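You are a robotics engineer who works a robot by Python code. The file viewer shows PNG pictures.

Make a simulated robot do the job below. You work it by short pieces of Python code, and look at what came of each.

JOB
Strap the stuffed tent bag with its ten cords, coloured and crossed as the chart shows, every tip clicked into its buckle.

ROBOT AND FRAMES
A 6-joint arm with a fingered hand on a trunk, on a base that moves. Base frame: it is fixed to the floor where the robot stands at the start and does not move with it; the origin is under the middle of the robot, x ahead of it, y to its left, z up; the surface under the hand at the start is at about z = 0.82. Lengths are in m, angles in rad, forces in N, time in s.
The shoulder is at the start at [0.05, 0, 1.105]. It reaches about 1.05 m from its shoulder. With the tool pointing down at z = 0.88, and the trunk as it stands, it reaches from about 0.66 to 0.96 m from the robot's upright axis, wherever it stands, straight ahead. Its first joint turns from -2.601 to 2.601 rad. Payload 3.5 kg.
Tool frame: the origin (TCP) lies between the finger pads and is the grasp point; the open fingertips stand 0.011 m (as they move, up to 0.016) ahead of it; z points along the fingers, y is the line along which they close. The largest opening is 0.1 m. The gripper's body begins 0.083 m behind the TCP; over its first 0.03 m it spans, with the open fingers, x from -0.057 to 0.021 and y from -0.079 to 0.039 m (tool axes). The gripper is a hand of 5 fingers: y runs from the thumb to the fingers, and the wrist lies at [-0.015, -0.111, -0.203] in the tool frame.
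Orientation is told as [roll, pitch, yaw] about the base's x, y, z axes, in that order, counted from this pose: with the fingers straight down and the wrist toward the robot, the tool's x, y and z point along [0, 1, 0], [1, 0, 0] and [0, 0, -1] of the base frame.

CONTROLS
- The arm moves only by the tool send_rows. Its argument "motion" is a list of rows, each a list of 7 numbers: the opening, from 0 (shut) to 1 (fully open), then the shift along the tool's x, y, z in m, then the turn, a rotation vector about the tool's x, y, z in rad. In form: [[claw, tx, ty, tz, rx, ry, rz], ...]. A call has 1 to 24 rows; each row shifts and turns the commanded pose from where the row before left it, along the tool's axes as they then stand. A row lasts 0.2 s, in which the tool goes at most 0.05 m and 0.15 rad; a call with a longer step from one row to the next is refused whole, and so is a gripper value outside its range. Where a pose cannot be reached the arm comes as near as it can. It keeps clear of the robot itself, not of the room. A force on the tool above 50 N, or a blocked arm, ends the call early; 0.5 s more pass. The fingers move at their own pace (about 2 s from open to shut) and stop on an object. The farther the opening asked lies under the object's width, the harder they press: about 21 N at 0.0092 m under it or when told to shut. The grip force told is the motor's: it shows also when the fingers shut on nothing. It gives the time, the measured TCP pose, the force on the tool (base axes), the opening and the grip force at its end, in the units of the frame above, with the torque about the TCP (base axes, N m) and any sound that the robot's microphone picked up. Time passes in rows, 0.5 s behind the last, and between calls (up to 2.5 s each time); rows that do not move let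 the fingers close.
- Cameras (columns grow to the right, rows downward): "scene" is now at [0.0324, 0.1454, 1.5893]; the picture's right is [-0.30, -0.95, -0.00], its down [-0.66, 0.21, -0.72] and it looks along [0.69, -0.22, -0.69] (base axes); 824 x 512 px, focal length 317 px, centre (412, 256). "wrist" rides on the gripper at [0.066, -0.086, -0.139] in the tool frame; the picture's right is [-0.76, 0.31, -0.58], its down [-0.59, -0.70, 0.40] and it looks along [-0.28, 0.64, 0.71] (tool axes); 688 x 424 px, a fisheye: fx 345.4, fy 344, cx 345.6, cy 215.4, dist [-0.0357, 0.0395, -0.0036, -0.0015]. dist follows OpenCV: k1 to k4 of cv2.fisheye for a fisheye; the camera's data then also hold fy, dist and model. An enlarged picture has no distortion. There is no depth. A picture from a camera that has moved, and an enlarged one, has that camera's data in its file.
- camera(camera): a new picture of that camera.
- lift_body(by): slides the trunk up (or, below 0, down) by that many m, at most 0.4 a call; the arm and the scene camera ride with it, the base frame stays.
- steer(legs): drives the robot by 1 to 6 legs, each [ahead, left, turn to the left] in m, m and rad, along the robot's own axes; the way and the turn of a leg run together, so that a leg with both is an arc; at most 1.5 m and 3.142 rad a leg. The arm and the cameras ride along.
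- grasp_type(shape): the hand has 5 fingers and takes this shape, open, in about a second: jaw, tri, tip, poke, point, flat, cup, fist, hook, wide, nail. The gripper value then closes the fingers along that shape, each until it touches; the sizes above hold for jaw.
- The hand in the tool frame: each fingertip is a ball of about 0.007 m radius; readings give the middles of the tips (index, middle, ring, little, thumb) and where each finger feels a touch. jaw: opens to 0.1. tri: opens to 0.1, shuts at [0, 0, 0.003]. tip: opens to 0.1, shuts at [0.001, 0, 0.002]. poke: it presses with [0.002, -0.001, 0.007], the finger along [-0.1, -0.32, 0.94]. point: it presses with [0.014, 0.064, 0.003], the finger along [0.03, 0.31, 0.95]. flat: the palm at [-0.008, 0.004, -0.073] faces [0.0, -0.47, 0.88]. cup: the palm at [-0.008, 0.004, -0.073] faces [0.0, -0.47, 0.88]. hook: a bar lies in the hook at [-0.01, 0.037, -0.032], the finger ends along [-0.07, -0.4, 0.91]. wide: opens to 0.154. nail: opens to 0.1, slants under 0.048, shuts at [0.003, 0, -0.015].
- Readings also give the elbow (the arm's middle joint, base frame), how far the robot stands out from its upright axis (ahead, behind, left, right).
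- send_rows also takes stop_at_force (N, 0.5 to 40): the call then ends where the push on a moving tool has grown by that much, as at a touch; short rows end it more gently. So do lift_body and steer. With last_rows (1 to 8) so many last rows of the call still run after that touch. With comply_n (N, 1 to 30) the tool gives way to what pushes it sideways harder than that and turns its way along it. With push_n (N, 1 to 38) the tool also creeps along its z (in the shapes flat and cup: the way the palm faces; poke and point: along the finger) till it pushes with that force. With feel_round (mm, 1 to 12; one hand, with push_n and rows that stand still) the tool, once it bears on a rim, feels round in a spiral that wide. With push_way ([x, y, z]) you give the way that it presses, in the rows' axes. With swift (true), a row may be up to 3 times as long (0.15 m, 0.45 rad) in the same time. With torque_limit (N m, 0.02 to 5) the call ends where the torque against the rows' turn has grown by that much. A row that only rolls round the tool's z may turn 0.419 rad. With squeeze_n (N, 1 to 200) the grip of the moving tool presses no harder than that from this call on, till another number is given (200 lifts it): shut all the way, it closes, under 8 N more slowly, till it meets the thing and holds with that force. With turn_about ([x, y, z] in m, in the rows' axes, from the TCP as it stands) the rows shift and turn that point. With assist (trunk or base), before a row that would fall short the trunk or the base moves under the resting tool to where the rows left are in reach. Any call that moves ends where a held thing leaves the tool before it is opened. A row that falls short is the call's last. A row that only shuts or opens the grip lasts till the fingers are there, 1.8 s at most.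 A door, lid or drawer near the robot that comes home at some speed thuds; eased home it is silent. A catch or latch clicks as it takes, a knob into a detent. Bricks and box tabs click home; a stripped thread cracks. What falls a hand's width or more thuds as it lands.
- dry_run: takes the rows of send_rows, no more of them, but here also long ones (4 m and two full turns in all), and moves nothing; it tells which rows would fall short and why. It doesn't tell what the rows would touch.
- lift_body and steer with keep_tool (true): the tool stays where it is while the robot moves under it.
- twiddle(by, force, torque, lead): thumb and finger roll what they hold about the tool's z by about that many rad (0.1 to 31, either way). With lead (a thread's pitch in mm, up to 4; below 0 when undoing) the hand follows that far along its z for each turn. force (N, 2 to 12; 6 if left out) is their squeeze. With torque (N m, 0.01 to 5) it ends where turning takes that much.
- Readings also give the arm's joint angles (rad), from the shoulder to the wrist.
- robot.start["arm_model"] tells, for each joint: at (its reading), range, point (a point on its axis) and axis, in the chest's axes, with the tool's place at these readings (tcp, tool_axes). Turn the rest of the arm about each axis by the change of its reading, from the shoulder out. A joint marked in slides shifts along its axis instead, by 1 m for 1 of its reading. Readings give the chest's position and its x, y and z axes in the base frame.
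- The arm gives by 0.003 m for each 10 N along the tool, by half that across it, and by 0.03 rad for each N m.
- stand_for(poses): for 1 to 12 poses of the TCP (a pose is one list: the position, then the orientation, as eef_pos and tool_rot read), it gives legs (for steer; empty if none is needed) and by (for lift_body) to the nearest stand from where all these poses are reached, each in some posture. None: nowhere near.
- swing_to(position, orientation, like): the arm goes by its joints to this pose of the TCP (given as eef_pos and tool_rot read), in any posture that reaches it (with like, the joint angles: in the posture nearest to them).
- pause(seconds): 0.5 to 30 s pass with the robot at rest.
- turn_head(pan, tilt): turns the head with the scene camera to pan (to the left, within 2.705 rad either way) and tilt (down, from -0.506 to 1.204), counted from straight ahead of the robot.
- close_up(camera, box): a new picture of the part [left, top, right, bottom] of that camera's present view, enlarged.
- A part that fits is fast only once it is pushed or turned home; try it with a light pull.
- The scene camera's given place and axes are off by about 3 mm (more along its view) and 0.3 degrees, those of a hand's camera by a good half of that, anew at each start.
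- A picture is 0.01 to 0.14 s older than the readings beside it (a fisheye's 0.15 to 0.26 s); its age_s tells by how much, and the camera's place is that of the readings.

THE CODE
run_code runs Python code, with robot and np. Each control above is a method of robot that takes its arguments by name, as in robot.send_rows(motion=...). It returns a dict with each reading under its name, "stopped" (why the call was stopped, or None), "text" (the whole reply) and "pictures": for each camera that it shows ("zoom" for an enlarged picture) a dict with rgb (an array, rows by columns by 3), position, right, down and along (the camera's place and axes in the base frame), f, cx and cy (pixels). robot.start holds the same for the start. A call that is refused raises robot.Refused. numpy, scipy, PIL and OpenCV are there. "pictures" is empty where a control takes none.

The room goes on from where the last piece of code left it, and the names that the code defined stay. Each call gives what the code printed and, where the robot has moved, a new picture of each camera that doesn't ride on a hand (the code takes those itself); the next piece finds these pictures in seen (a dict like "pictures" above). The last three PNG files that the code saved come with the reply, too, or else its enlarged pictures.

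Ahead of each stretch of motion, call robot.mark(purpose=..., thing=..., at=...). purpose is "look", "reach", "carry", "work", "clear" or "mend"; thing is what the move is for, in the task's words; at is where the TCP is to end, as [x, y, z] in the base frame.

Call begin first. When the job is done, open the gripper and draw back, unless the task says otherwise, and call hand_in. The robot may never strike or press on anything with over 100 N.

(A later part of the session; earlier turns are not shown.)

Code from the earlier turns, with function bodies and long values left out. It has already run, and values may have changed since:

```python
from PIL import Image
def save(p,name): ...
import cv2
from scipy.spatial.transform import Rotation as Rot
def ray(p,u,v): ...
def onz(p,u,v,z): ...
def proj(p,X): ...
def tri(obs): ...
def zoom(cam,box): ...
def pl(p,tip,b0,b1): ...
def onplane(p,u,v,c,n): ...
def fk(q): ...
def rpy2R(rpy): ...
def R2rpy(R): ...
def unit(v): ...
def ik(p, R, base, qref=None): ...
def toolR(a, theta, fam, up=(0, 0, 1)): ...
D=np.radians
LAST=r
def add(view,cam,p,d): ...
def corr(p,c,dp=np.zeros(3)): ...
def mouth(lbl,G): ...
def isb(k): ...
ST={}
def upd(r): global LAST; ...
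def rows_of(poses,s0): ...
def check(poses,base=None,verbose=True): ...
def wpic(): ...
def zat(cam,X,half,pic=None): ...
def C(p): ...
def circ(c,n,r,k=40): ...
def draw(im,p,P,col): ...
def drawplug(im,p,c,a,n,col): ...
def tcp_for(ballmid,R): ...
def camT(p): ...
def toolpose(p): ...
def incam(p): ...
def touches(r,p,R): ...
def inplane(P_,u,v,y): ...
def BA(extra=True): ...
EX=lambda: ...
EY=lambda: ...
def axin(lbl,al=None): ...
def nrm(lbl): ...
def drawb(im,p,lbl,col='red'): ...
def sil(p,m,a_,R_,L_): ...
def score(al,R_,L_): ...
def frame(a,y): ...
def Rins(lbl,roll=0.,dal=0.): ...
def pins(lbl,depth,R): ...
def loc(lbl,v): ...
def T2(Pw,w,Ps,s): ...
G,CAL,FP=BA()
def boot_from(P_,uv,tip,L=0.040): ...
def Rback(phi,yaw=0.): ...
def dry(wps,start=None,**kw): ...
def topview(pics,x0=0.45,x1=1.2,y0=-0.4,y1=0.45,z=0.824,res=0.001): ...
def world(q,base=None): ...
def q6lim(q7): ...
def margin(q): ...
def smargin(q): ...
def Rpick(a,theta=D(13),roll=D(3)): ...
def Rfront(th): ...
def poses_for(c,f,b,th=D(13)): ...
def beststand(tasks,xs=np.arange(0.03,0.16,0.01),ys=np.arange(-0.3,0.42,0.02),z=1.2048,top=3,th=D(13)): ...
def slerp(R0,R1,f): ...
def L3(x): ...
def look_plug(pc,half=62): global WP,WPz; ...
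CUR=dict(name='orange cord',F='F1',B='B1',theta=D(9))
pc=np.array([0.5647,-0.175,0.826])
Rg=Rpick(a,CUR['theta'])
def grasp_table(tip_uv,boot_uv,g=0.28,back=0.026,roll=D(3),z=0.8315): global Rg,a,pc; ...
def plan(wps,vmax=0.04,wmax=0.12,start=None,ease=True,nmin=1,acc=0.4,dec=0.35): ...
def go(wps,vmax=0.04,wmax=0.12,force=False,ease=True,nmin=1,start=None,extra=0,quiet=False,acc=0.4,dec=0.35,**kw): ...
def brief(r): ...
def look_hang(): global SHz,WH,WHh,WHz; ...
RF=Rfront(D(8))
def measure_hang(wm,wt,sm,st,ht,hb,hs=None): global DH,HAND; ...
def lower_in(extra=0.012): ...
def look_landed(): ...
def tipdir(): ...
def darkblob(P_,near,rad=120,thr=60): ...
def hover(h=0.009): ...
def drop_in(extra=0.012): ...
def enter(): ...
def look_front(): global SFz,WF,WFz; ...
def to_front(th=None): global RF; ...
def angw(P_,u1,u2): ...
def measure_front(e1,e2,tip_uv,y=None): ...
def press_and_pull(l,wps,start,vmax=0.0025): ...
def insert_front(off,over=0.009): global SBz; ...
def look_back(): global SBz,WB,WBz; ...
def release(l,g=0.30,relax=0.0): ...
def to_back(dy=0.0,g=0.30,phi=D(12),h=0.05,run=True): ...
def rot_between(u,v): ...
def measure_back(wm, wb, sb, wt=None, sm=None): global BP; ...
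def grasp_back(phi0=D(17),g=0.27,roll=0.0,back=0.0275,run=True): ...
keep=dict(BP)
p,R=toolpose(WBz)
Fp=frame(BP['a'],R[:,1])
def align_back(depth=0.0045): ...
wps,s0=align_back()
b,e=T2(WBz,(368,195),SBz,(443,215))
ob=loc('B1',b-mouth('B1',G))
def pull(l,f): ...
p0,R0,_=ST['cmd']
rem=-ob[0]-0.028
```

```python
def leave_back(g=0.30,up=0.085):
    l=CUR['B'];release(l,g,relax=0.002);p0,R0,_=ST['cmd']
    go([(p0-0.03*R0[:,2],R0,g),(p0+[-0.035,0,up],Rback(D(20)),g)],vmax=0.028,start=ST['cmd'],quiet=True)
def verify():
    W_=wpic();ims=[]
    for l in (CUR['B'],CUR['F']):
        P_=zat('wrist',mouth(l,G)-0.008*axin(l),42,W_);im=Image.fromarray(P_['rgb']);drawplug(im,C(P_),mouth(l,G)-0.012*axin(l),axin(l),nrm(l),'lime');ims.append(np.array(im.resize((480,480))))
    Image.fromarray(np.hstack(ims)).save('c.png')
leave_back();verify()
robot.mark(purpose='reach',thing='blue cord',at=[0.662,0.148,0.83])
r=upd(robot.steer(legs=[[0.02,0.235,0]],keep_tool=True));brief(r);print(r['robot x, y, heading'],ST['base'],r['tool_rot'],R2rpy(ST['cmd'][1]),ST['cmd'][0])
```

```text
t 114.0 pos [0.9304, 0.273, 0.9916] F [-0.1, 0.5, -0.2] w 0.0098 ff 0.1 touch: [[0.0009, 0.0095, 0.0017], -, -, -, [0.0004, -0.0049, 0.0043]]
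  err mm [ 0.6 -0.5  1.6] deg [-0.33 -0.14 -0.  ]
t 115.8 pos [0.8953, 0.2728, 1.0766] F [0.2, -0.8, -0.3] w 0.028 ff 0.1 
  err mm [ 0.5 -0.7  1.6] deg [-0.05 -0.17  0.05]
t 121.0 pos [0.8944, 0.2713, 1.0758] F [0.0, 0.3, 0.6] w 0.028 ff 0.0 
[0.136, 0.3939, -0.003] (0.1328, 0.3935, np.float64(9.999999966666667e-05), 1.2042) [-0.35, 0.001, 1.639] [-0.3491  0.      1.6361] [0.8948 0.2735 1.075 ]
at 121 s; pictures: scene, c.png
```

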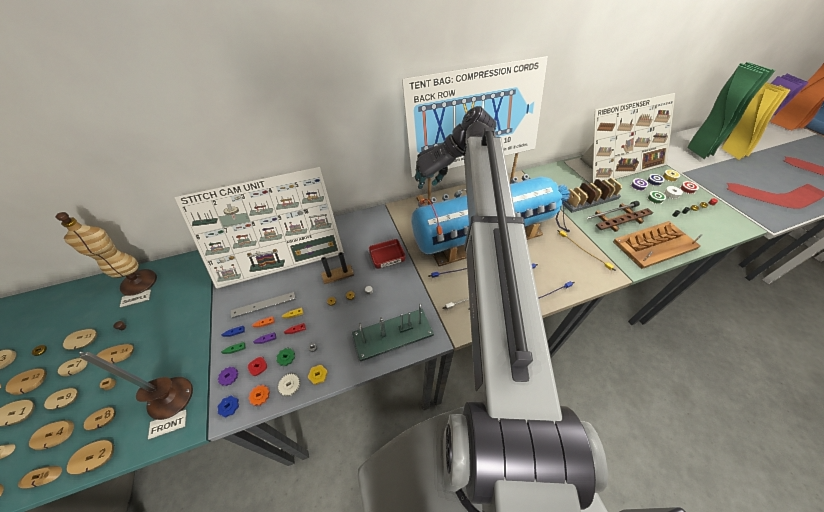

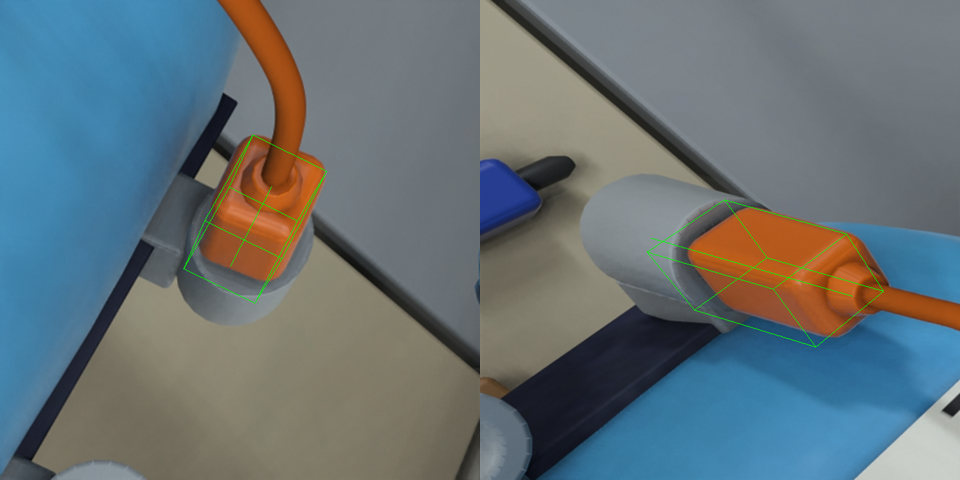

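```python
def release(l,g=0.30,relax=0.0):
    p0=ST['cmd'][0]+relax*axin(l);R=ST['cmd'][1]
    robot.mark(purpose='clear',thing=CUR['name']+' tip',at=L3(p0-0.03*R[:,2]))
    go([(p0,R,g)],start=(ST['cmd'][0],R,g),ease=False,quiet=True,nmin=3 if relax else 1)
def approach(xy,adir,via,g=0.29,h=0.065,roll=D(2),start=None,run=True):
    global pc,Rg
    pc=np.array([*xy,0.826]);Rg=Rpick((*adir,0),CUR['theta'],roll);pre=pc-h*Rg[:,2];s0=start or ST['cmd'];R0=s0[1]
    wps=[(v,slerp(R0,Rg,f),g) for v,f in via]+[(pre,Rg,g)]
    if check(plan(wps,start=s0)[0])<0 or not run: print('not run');return
    robot.mark(purpose='reach',thing=CUR['name'],at=L3(pc))
    go(wps,start=s0,quiet=True);look_plug(pc)
CUR=dict(name='blue cord',F='F2',B='B3',theta=D(11))
s0=(0.5*(ST['p']+ST['cmd'][0]),ST['cmd'][1],ST['g'])
approach((0.662,0.148),(0.03,1),[((0.78,0.21,1.08),0.25),((0.68,0.15,0.99),0.8)],start=s0,g=0.27)
```

```text
rows 17 margins [1.877 0.675 9.    0.015 2.111 0.042 0.993] max jump 0.09
t 124.9 pos [0.6606, 0.1345, 0.891] F [-0.3, 0.2, -0.1] w 0.0263 ff 0.1 
  err mm [-3.3 -1.   1.2] deg [-0.   -0.05  0.06]
at 125 s; pictures: scene, a.png, b.png
```

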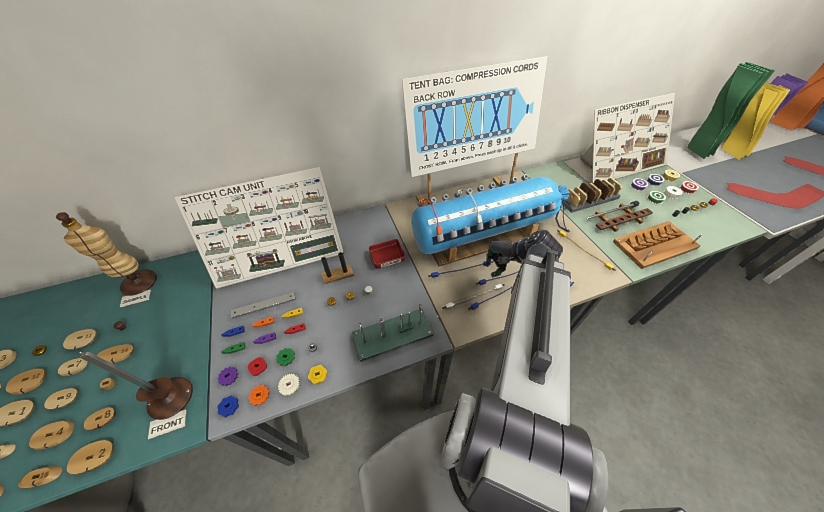

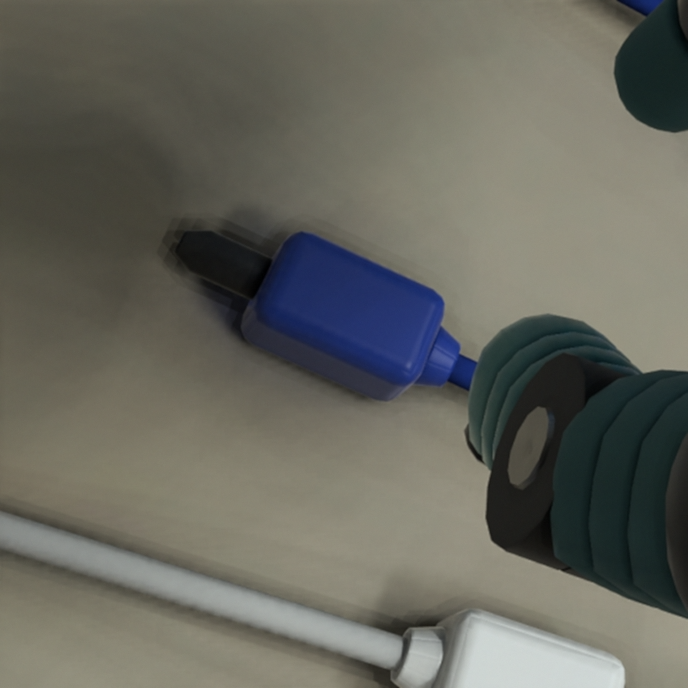

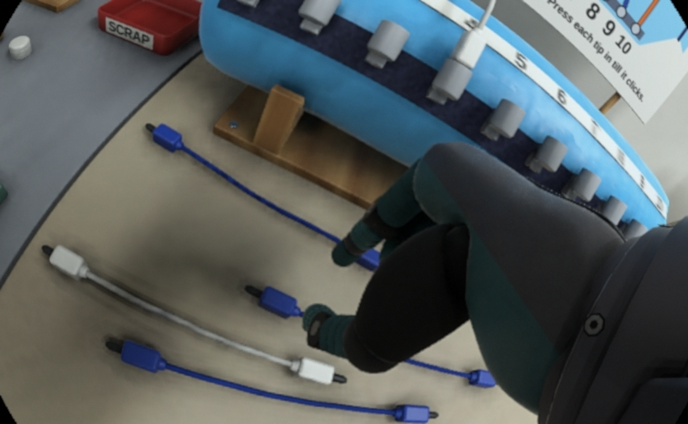

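```python
def transfer(Po,Pn,uv,r_=28,s=45):
    u,v=int(round(uv[0])),int(round(uv[1]));A=np.pad(Po['rgb'],((80,80),(80,80),(0,0)),mode='edge');B=np.pad(Pn['rgb'],((80,80),(80,80),(0,0)),mode='edge')
    T=A[v+80-r_:v+80+r_+1,u+80-r_:u+80+r_+1];S=B[v+80-r_-s:v+80+r_+s+1,u+80-r_-s:u+80+r_+s+1]
    res=cv2.matchTemplate(S,T,cv2.TM_SQDIFF_NORMED);_,_,loc_,_=cv2.minMaxLoc(res);return (uv[0]+loc_[0]-s,uv[1]+loc_[1]-s)
GPT=np.array([0.0008,-0.001,0.0028])
def pick(tip_uv,boot_uv,g=0.27,roll=D(2),**kw):
    global WPz
    old=WPz;W_=wpic();WPz=zat('wrist',pc,62,W_);t2=transfer(old,WPz,tip_uv);b2=transfer(old,WPz,boot_uv);print('picks',t2,b2,toolpose(old)[0],toolpose(WPz)[0])
    r=grasp_table(t2,b2,g=g,roll=roll,**kw);tc=r.get('touch');p=ST['p'];R=ST['R']
    ok=tc and tc[0] is not None and tc[4] is not None and r['finger_force']>5
    if ok: print('contact heights',[(p+R@np.array(tc[k]))[2].round(4) for k in (0,4)],'gap',round(tc[0][1]-tc[4][1],4))
    ST['cmd']=(ST['cmd'][0]+[0,0,-0.001],ST['cmd'][1],0)
    return ok
def carry(via,hang,h=0.02,th=D(8),run=True,vmax=0.04):
    global RF
    RF=Rfront(th);p0,R0,_=ST['cmd'];hp=mouth(CUR['B'],G)-np.array(hang)+[0,0,h]
    wps=[(p0+[0.003,0,0.035],R0,0)]+[(v,slerp(R0,RF,f),0) for v,f in via]+[(hp,RF,0)]
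    if check(plan(wps,vmax=vmax,start=ST['cmd'],dec=0.2)[0])<0 or not run: print('not run');return
    robot.mark(purpose='carry',thing=CUR['name'],at=L3(hp))
    go(wps,vmax=vmax,start=ST['cmd'],dec=0.2,quiet=True);r=upd(robot.pause(seconds=1.0));print(r.get('touch'));look_hang()
if pick((181,246),(453,369)):
    carry([((0.675,0.145,0.97),0.15),((0.695,0.16,1.08),0.55),((0.745,0.178,1.165),1.0),((0.80,0.18,1.165),1.0)],(0.098,0.005,-0.134))
```

```text
picks (181, 246) (453, 369) [0.6617 0.1353 0.89  ] [0.6617 0.1353 0.89  ]
plug [0.6609 0.1501 0.826 ] [-0.0323  0.9995  0.    ] len 0.0399
t 126.3 pos [0.6632, 0.1464, 0.8328] F [0.3, -0.3, -0.3] w 0.0263 ff 0.0 
  err mm [ 1.1 -0.4  1.3] deg [ 0.07 -0.28  0.15]
t 129.4 pos [0.6631, 0.1459, 0.8317] F [0.4, -0.6, -0.7] w 0.013 ff 8.9 mean force: [-1.4, -0.03, 3.23] | touch: [[0.0008, 0.0118, 0.0023], -, -, -, [0.0016, -0.0015, 0.0031]]
[[-0.0001, 0.0151, 0.0033], [-0.0092, -0.013, -0.0354], [-0.0225, -0.0192, -0.0463], [-0.0309, -0.0172, -0.0553], [0.0005, -0.0076, 0.0031]]
contact heights [np.float64(0.8293), np.float64(0.829)] gap 0.0133
rows 23 margins [1.87  0.592 9.    0.006 1.865 0.246 0.543] max jump 0.11
t 134.5 pos [0.8442, 0.1773, 1.1264] F [-0.7, -0.3, -0.6] w 0.0083 ff 9.8 touch: [[0.0013, 0.0108, 0.0027], -, -, -, [0.0021, -0.0032, 0.0025]]
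  err mm [ 1.8 -2.1  1.5] deg [-0.05 -0.16 -0.24]
[[0.0009, 0.0111, 0.0031], None, None, None, [0.0023, -0.0033, 0.0028]]
still? 26449
mouth px [[282.6573 291.3126]] [[437.9828 304.1906]]
at 137 s; pictures: scene, a.png, b.png, c.png
```

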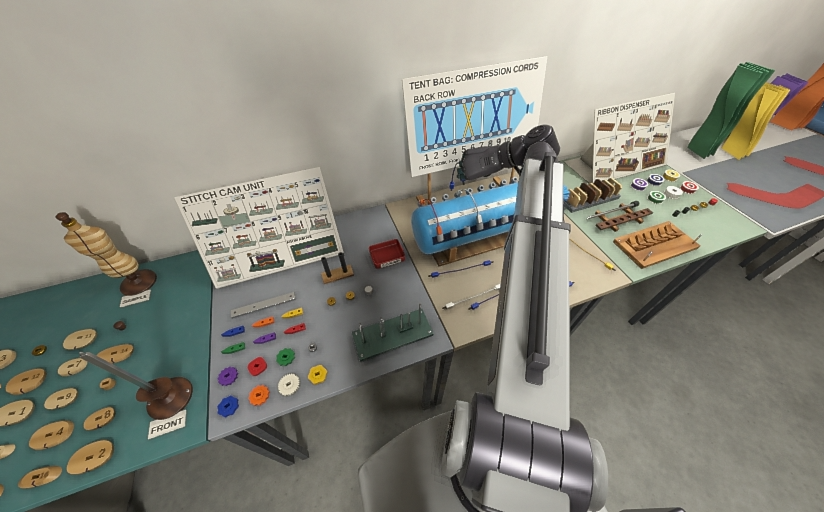

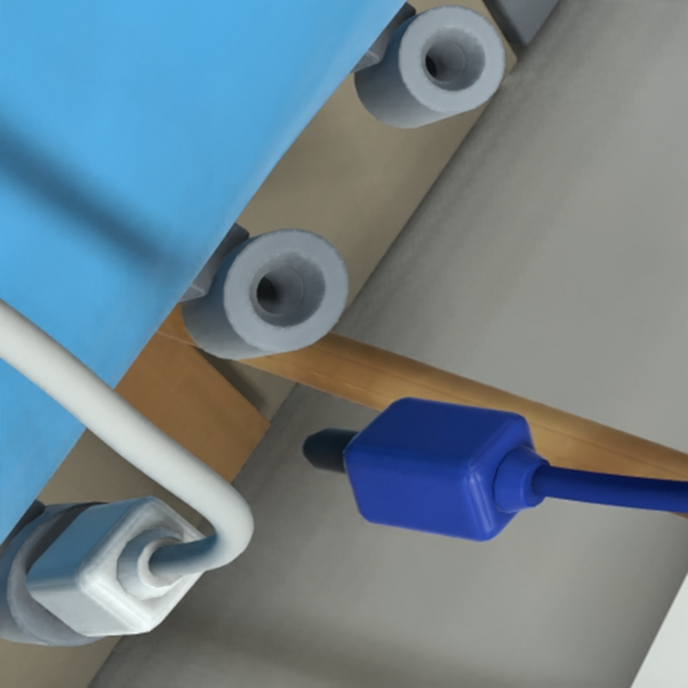

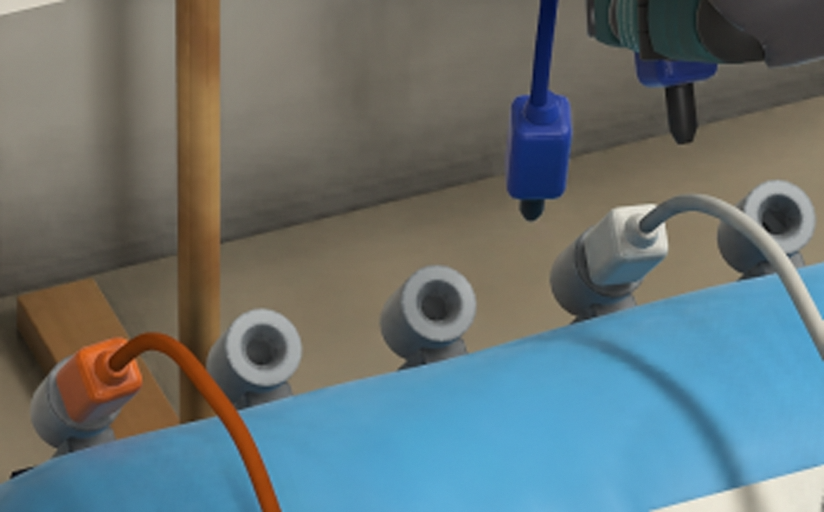

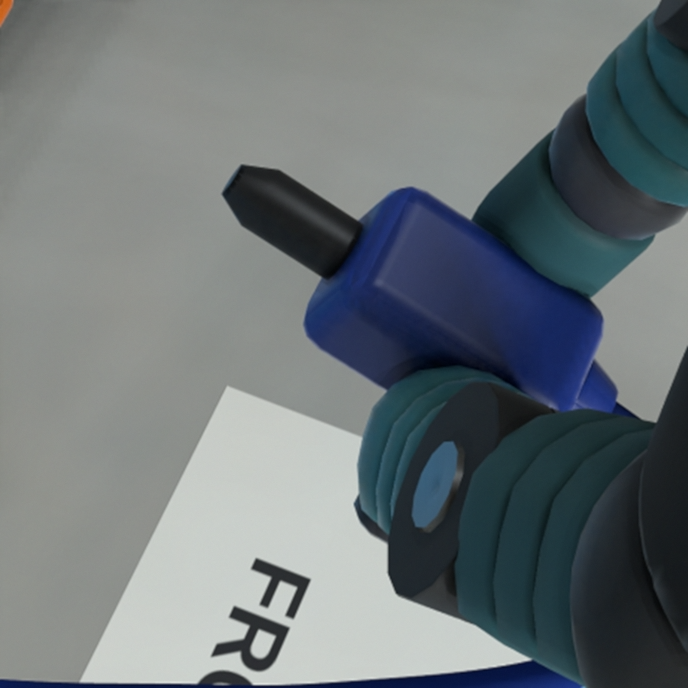

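```python
look_hang()
```

```text
still? 0
mouth px [[283.5984 291.393 ]] [[437.9792 304.3701]]
at 138 s; pictures: a.png, b.png, c.png
```

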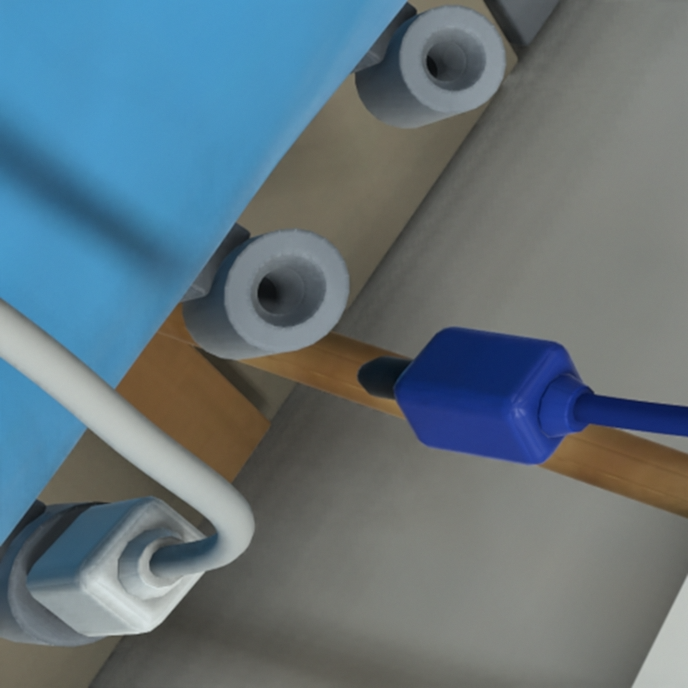

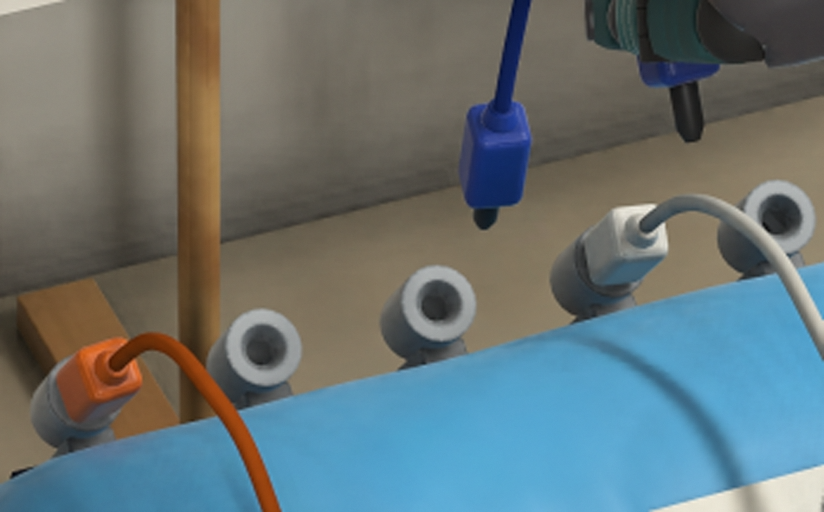

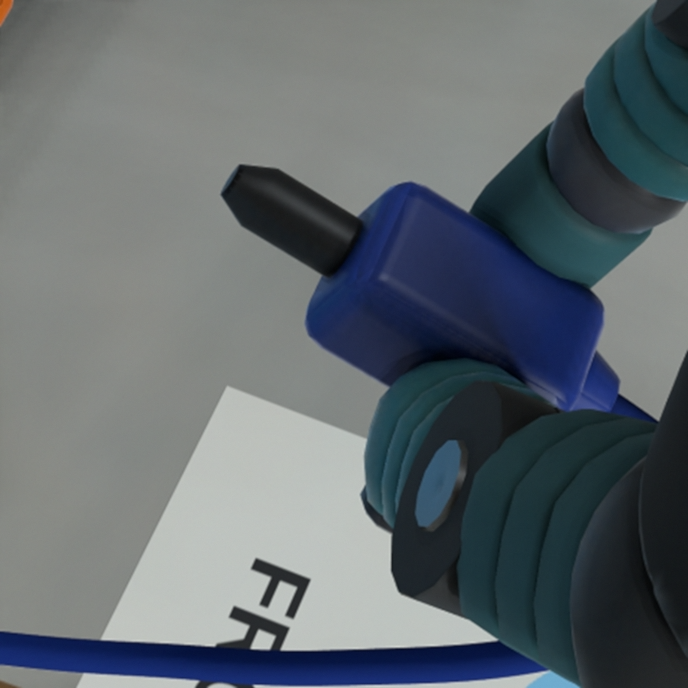

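```python
measure_hang((287,292),(362,376),(438,300),(484,225),(232,180),(345,247),(691,138))
def hover(h=0.0075):
    p=toolpose(WHz)[0];R=ST['cmd'][1];tg=p+DH+[0,0,h]-0.001*EX()
    robot.mark(purpose='carry',thing=CUR['name'],at=L3(tg))
    r=go([(tg,R,0)],vmax=0.005,start=(p,R,0),quiet=True,acc=0.3,dec=0.25);upd(robot.pause(seconds=0.6));look_hang()
hover()
```

```text
mouth-model [0.0001 0.     0.0009] err 0.0003 0.0001 move [ 0.001   0.0094 -0.0217] hang [ 0.0955 -0.0034 -0.1338]
held y 0.0039000000000000003 [0.0279 0.0039 0.0067] [0.9901 0.     0.1407] 0.01152654611498313
held tri [0.0277 0.0048 0.0081] 0.00016914927688828574
t 140.0 pos [0.8431, 0.1875, 1.1114] F [0.7, 0.4, 0.0] w 0.0122 ff 9.7 touch: [[0.0015, 0.0119, 0.0027], -, -, -, [0.0013, -0.0018, 0.0027]]
  err mm [-0.8 -0.2 -0.8] deg [-0.05 -0.16 -0.35]
still? 0
mouth px [[279.0127 285.9822]] [[437.5523 304.2874]]
at 141 s; pictures: scene, a.png, b.png, c.png
```

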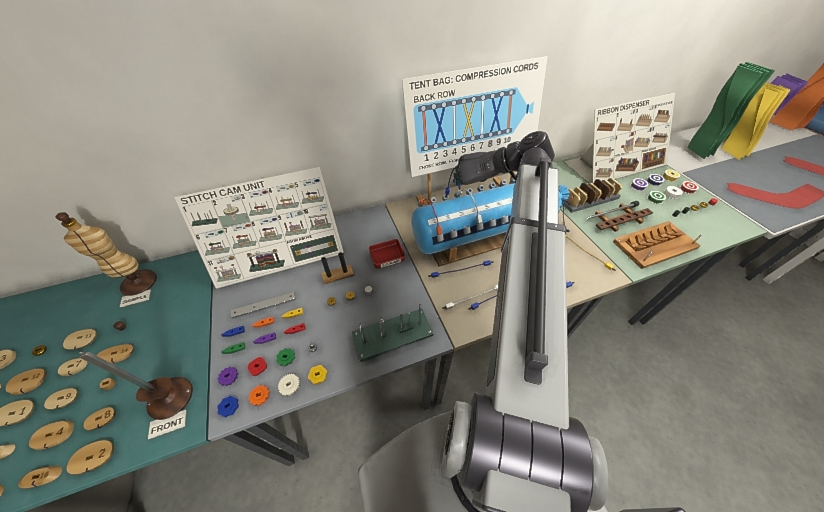

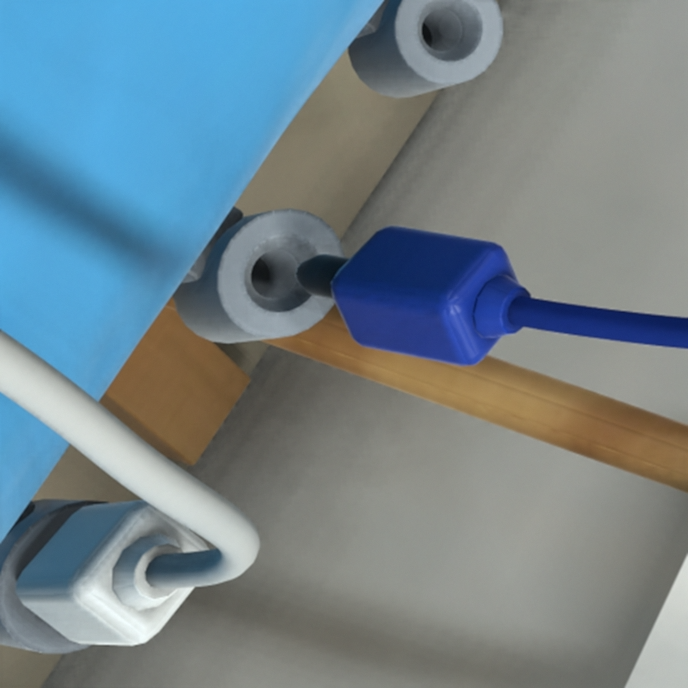

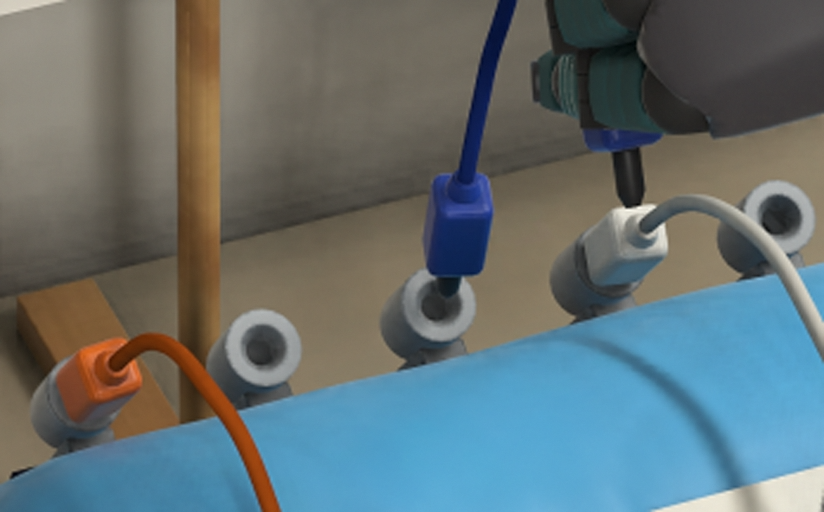

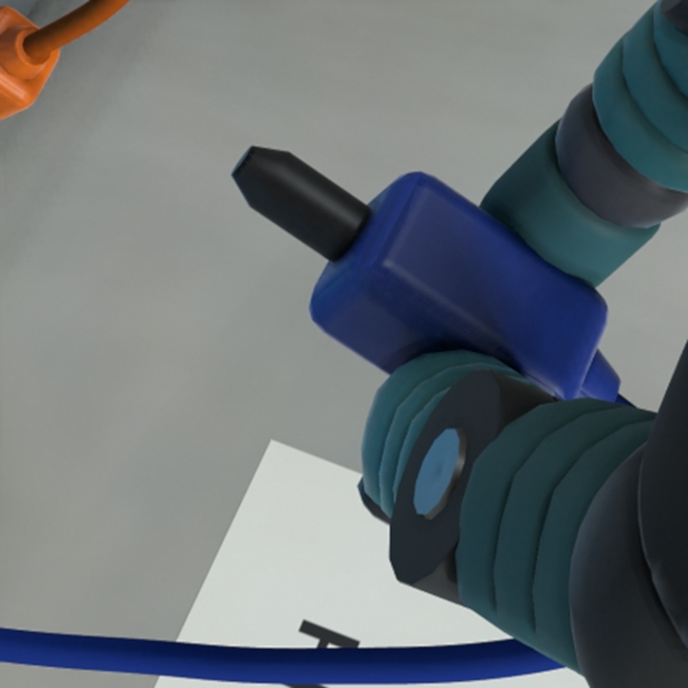

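```python
measure_hang((280,274),(301,274),(438,301),(448,293),(242,162),(351,232),(634,204))
def enter(deep=0.007):
    p=toolpose(WHz)[0];d=DH;R=ST['cmd'][1];ex=EX()
    robot.mark(purpose='carry',thing=CUR['name'],at=L3(p+d+0.004*ex+[0,0,-deep]))
    h=min(0.004,-0.55*d[2])
    return go([(p+d+0.0003*ex+[0,0,h],R,0),(p+d+0.0018*ex,R,0),(p+d+0.004*ex+[0,0,-0.004],R,0),(p+d+0.0045*ex+[0,0,-deep],R,0)],vmax=0.003,start=(p,R,0),acc=0.5,dec=0.6,quiet=True)
enter();look_landed()
```

```text
mouth-model [-0.002   0.0007  0.0015] err 0.0009 0.0006 move [ 0.004   0.0005 -0.0059] hang [ 0.0937 -0.0052 -0.1347]
held y 0.0049 [0.0283 0.0049 0.0049] [0.997  0.     0.0768] 0.01143607680483547
held tri [0.0273 0.0058 0.0065] 0.0006131473532397908
t 142.8 pos [0.8522, 0.1888, 1.0986] F [0.0, -0.6, -0.5] w 0.0077 ff 9.2 touch: [[0.0011, 0.0106, 0.0022], -, -, -, [0.0005, -0.0028, 0.0032]]
  err mm [ 1.  -1.1 -0. ] deg [-0.05 -0.16 -0.35]
at 143 s; pictures: scene, a.png, b.png
```

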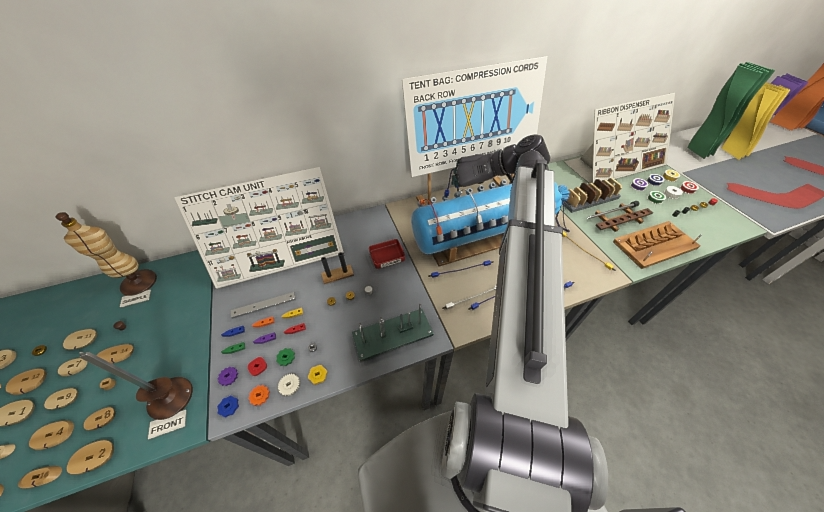

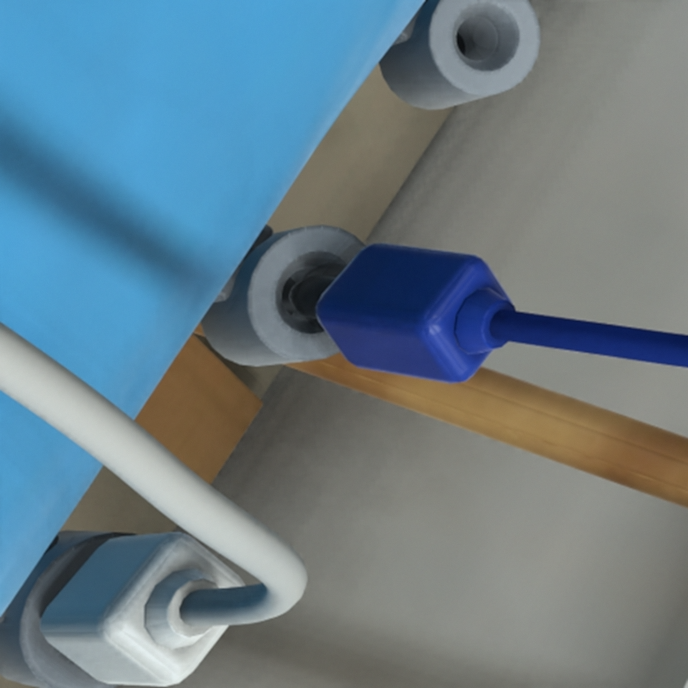

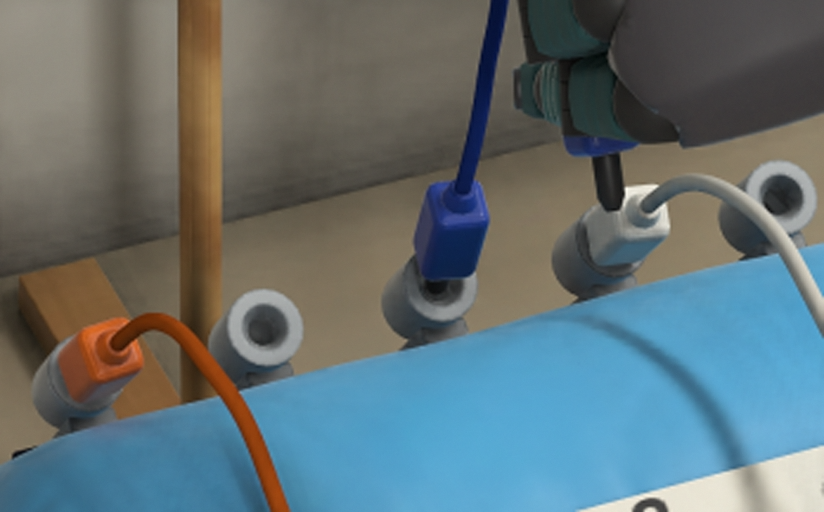

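```python
def to_front(th=D(8),run=True):
    global RF
    l=CUR['F'];p0,R0,_=ST['cmd']
    RF=Rfront(th);pre=pins(l,-0.007,RF)+0.0015*nrm(l)
    wps=[(p0+[-0.001,0,-0.016],R0,0),(pre-0.028*axin(l)+[0,0,0.01],RF,0),(pre,RF,0)]
    if check(plan(wps,vmax=0.013,start=ST['cmd'])[0])<0 or not run: print('not run');return
    robot.mark(purpose='carry',thing=CUR['name'],at=L3(pre))
    r=go(wps,vmax=0.013,start=ST['cmd'],quiet=True,acc=0.25)
    look_front()
to_front()
```

```text
rows 11 margins [2.02  0.777 9.    0.093 1.86  0.534 0.379] max jump 0.02
t 145.7 pos [0.8021, 0.2156, 1.0036] F [-0.8, 0.2, 0.2] w 0.0079 ff 9.1 touch: [[0.0006, 0.0108, 0.0036], -, -, -, [0.0006, -0.0029, 0.003]]
  err mm [ 1.1 -0.8  2. ] deg [-0.05 -0.16 -0.35]
model mouth px [[268.4634 303.5689]] [[469.7502 449.1312]] tip px [[347.1348 348.3895]] [[470.0547 426.2334]]
at 146 s; pictures: scene, a.png, b.png
```

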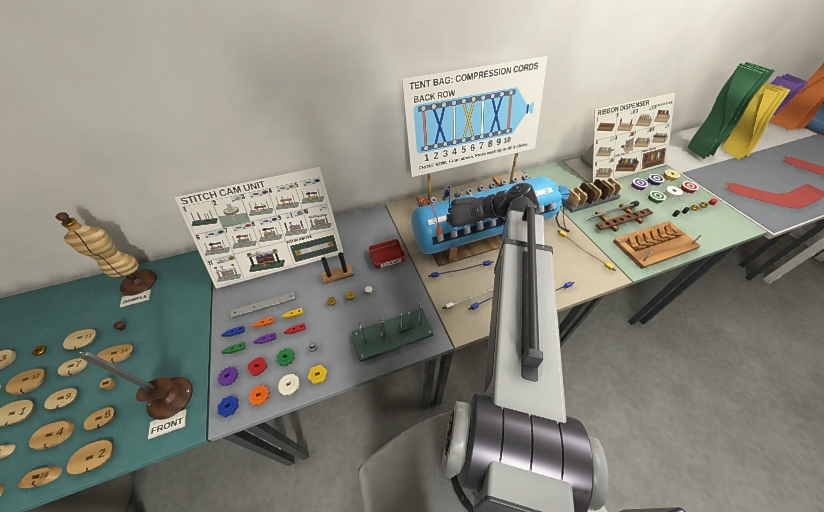

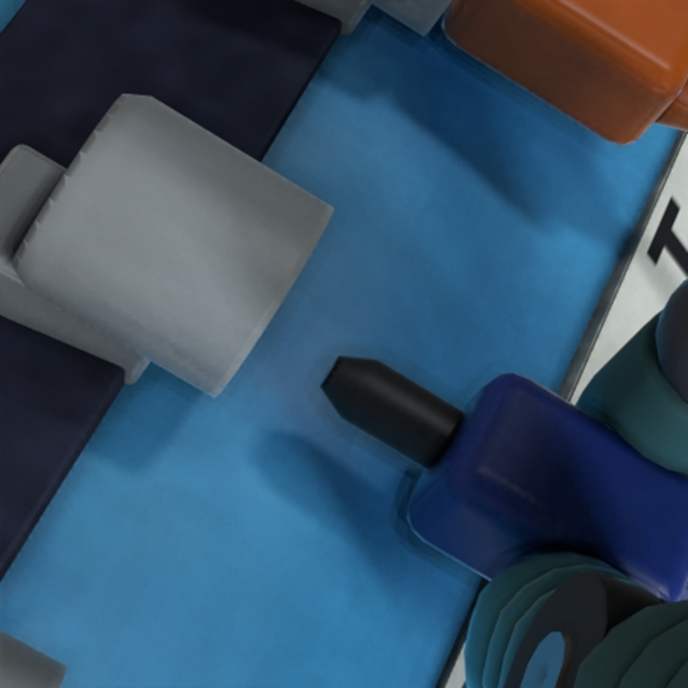

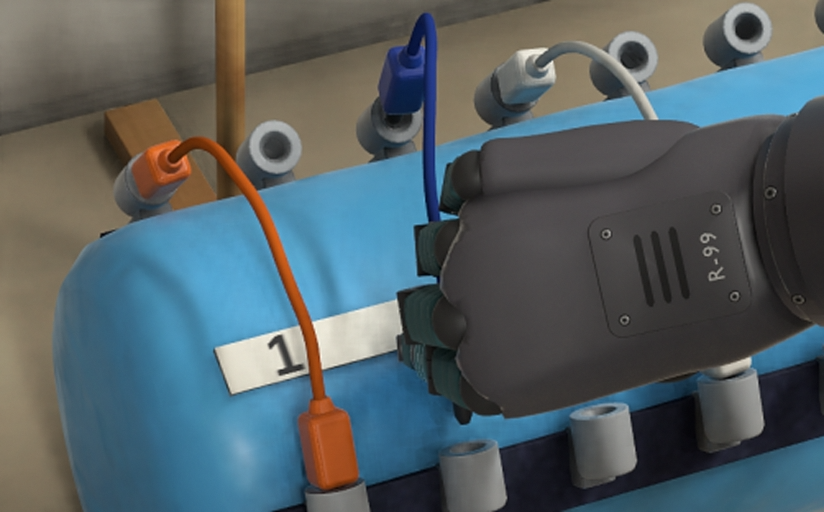

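```python
off=measure_front((333,208),(215,396),(330,372))
def front_tri(wm,wt,sm,st):
    m,e=T2(WFz,wm,SFz,sm);t,e2=T2(WFz,wt,SFz,st);o=loc(CUR['F'],t-m);print('tri tip-mouth',o*1000,e[0],e2[0]);return o
o2=front_tri((274,302),(330,372),(468,448),(463,421))
insert_front(0.5*(off+o2))
```

```text
in hand [0.0276 0.0044 0.0088] depth diff mm -1.0 tip-mouth mm [-7.3579 -1.376  -3.0744]
tri tip-mouth [-7.7286 -1.2072 -3.4474] 6.404684713716967e-05 0.00037066397997285376
t 148.9 pos [0.7846, 0.217, 0.9854] F [6.4, 2.0, 13.1] w 0.01 ff 21.2 touch: [[0.0015, 0.0108, 0.0031], -, -, -, [-0.002, -0.0035, 0.0023]] | heard: snap
  err mm [2.6 1.4 4.8] deg [ 0.26 -0.48 -0.41]
  force (axis,y,n) [-14.5   1.6   2.2]
t 150.1 pos [0.7884, 0.2156, 0.9875] F [-2.2, -1.0, -4.0] w 0.0079 ff 21.1 mean force: [-2.18, 0.05, -3.75] | touch: [[0.0023, 0.01, 0.003], -, -, -, [0.0038, -0.0031, 0.0019]]
  err mm [ 0.4 -0.4 -1.6] deg [-0.11 -0.1  -0.29]
  pull [ 4.3  0.2 -0.4]
back mouth px [[436.7438 311.3369]]
at 150 s; pictures: scene, a.png, b.png
```

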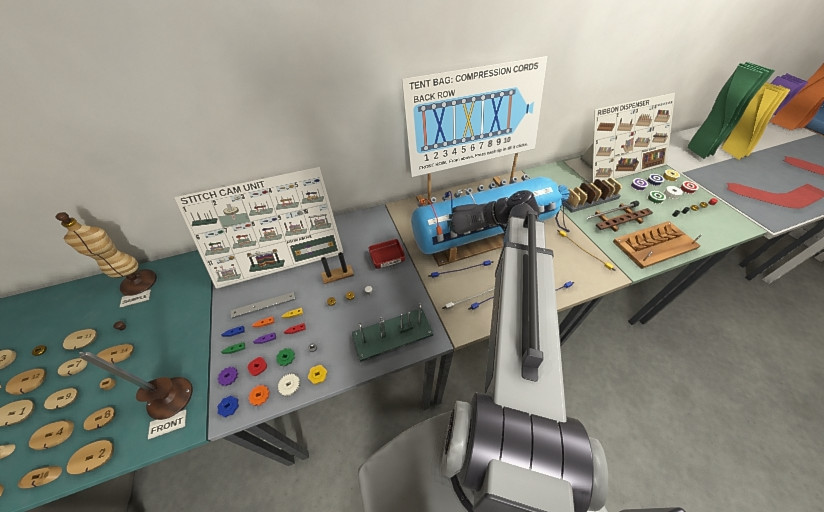

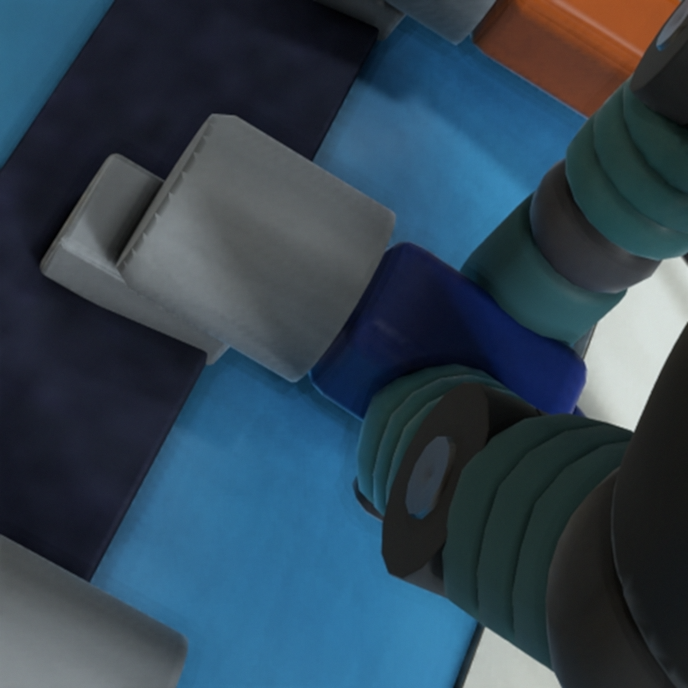

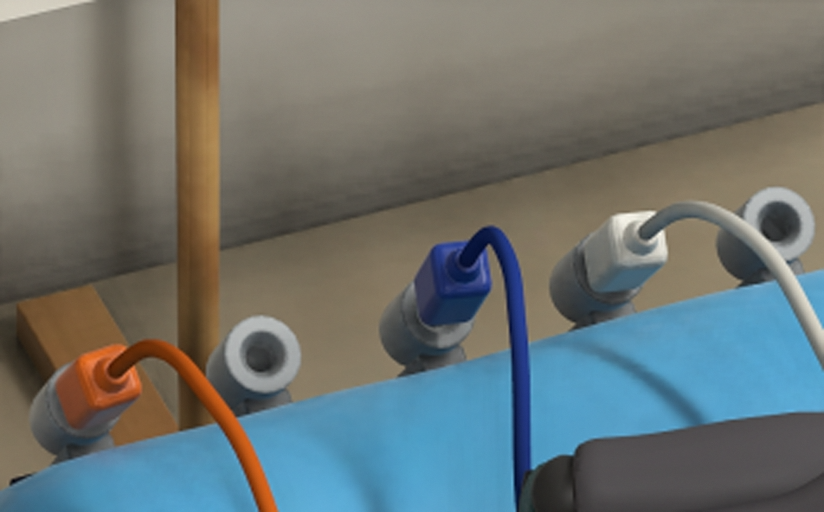

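```python
release('F2',g=0.27,relax=0.002);to_back(dy=0.003,g=0.29,phi=D(17))
```

```text
t 152.2 pos [0.7869, 0.2152, 0.9892] F [-0.4, 0.0, 0.1] w 0.0257 ff 0.1 
  err mm [ 0.1 -0.7  1.8] deg [-0.1  -0.22 -0.29]
rows 10 margins [2.003 0.752 9.    0.042 1.874 0.309 0.378] max jump 0.11
t 154.8 pos [0.92, 0.1867, 1.0427] F [0.5, 0.5, 0.6] w 0.0263 ff 0.0 
  err mm [ 1.2  0.3 -0. ] deg [ 0.18 -0.06 -0.29]
mouth px [[341.0926 367.206 ]] [[424.5312 264.414 ]]
at 155 s; pictures: scene, a.png, b.png
```

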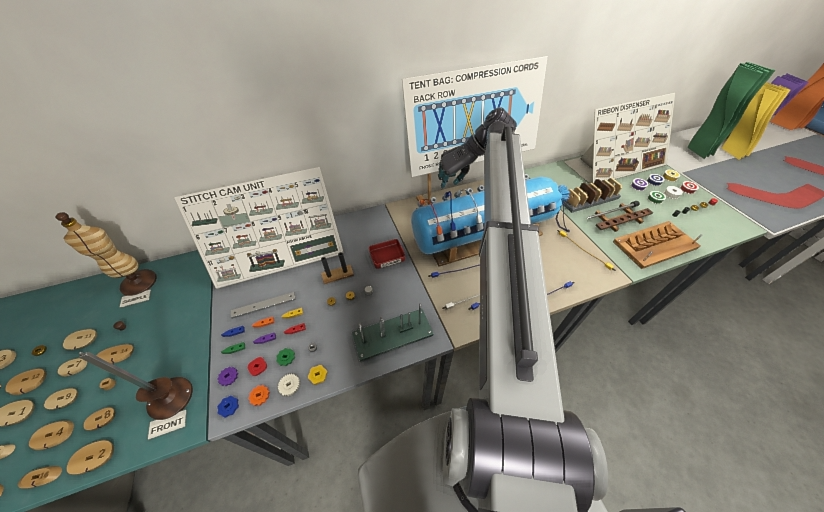

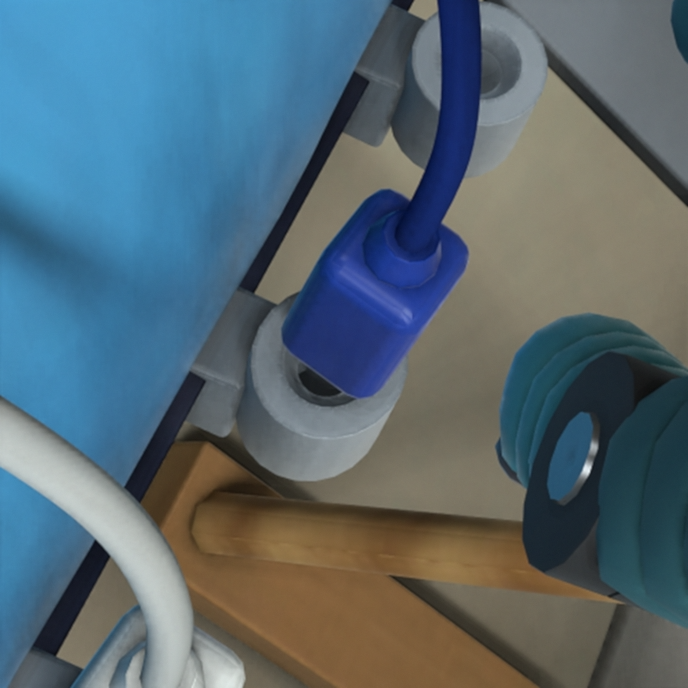

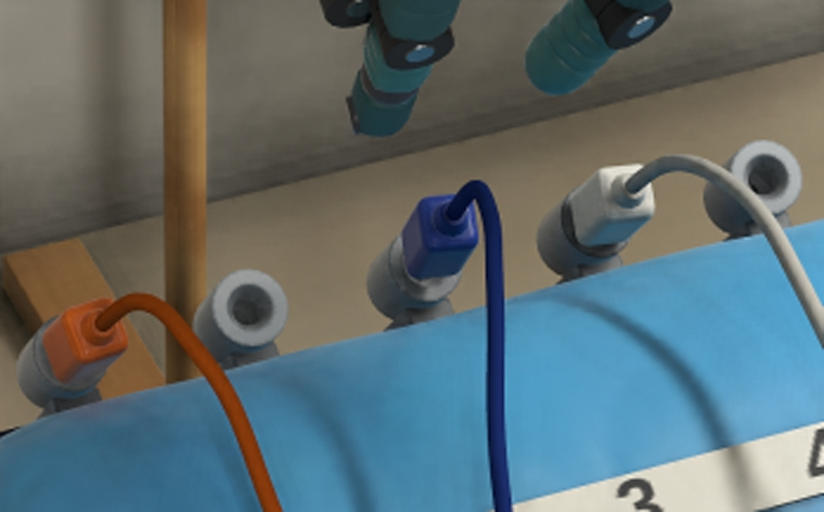

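```python
def grasp_back(phi0=D(17),g=0.27,roll=0.0,back=0.0275,dn=-0.0015,run=True):
    l=CUR['B'];Q=rot_between(axin(l),BP['a']);Rf=Rot.from_rotvec(axin(l)*roll).as_matrix()@Rback(phi0);Rg=Q@Rf
    gp=BP['t']-back*BP['a']+dn*(Q@nrm(l));tg=gp-Rg@GPT
    wps=[(tg-0.026*Rg[:,2],slerp(ST['cmd'][1],Rg,0.8),g),(tg,Rg,g)];s0=(BP['p'],ST['cmd'][1],ST['g'])
    if check(plan(wps,vmax=0.016,start=s0)[0])<0 or not run: print('not run');return
    robot.mark(purpose='reach',thing=CUR['name']+' back tip',at=L3(tg))
    go(wps,vmax=0.016,wmax=0.1,start=s0,quiet=True,dec=0.3)
    W_=wpic();save(zat('wrist',gp,55,W_),'c.png')
    r=upd(robot.send_rows(motion=[[0.0]+[0]*6]));ST['g']=0;ST['cmd']=(tg,Rg,0);brief(r)
    BP.update(Rf=Rf,back=back);look_back()
def sshift(lbl,uv): return np.array(uv)-proj(C(SBz),mouth(lbl,G))[0]
sh=sshift('B2',(251,307));print(sh)
measure_back((328,364),(415,240),np.array((451,213))-sh)
grasp_back(phi0=D(20),g=0.25)
```

```text
[ 1.5071 -1.7436]
mouth-model [-0.0012 -0.0004 -0.001 ] len 0.0378 err 0.0006 pitch 60.1 lat -6.4 tip [ 3.5  0.  -0. ] [ 5.7103 -0.2505 -0.2209]
rows 5 margins [2.142 0.797 9.    0.043 2.182 0.329 0.905] max jump 0.04
t 156.5 pos [0.9293, 0.1858, 0.9925] F [-0.7, -0.7, -0.4] w 0.0242 ff 0.1 
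  err mm [ 2.4 -1.7  0.5] deg [-0.16 -0.02 -0.18]
t 157.8 pos [0.9292, 0.1857, 0.9924] F [1.2, -1.0, 0.7] w 0.019 ff 6.1 mean force: [0.17, -0.05, 0.06] | touch: [[0.0018, 0.0107, 0.0007], -, -, -, [-0.0007, -0.0039, 0.0027]]
mouth px [[309.8506 382.4097]] [[424.6014 264.4142]]
at 158 s; pictures: scene, c.png, a.png, b.png
```

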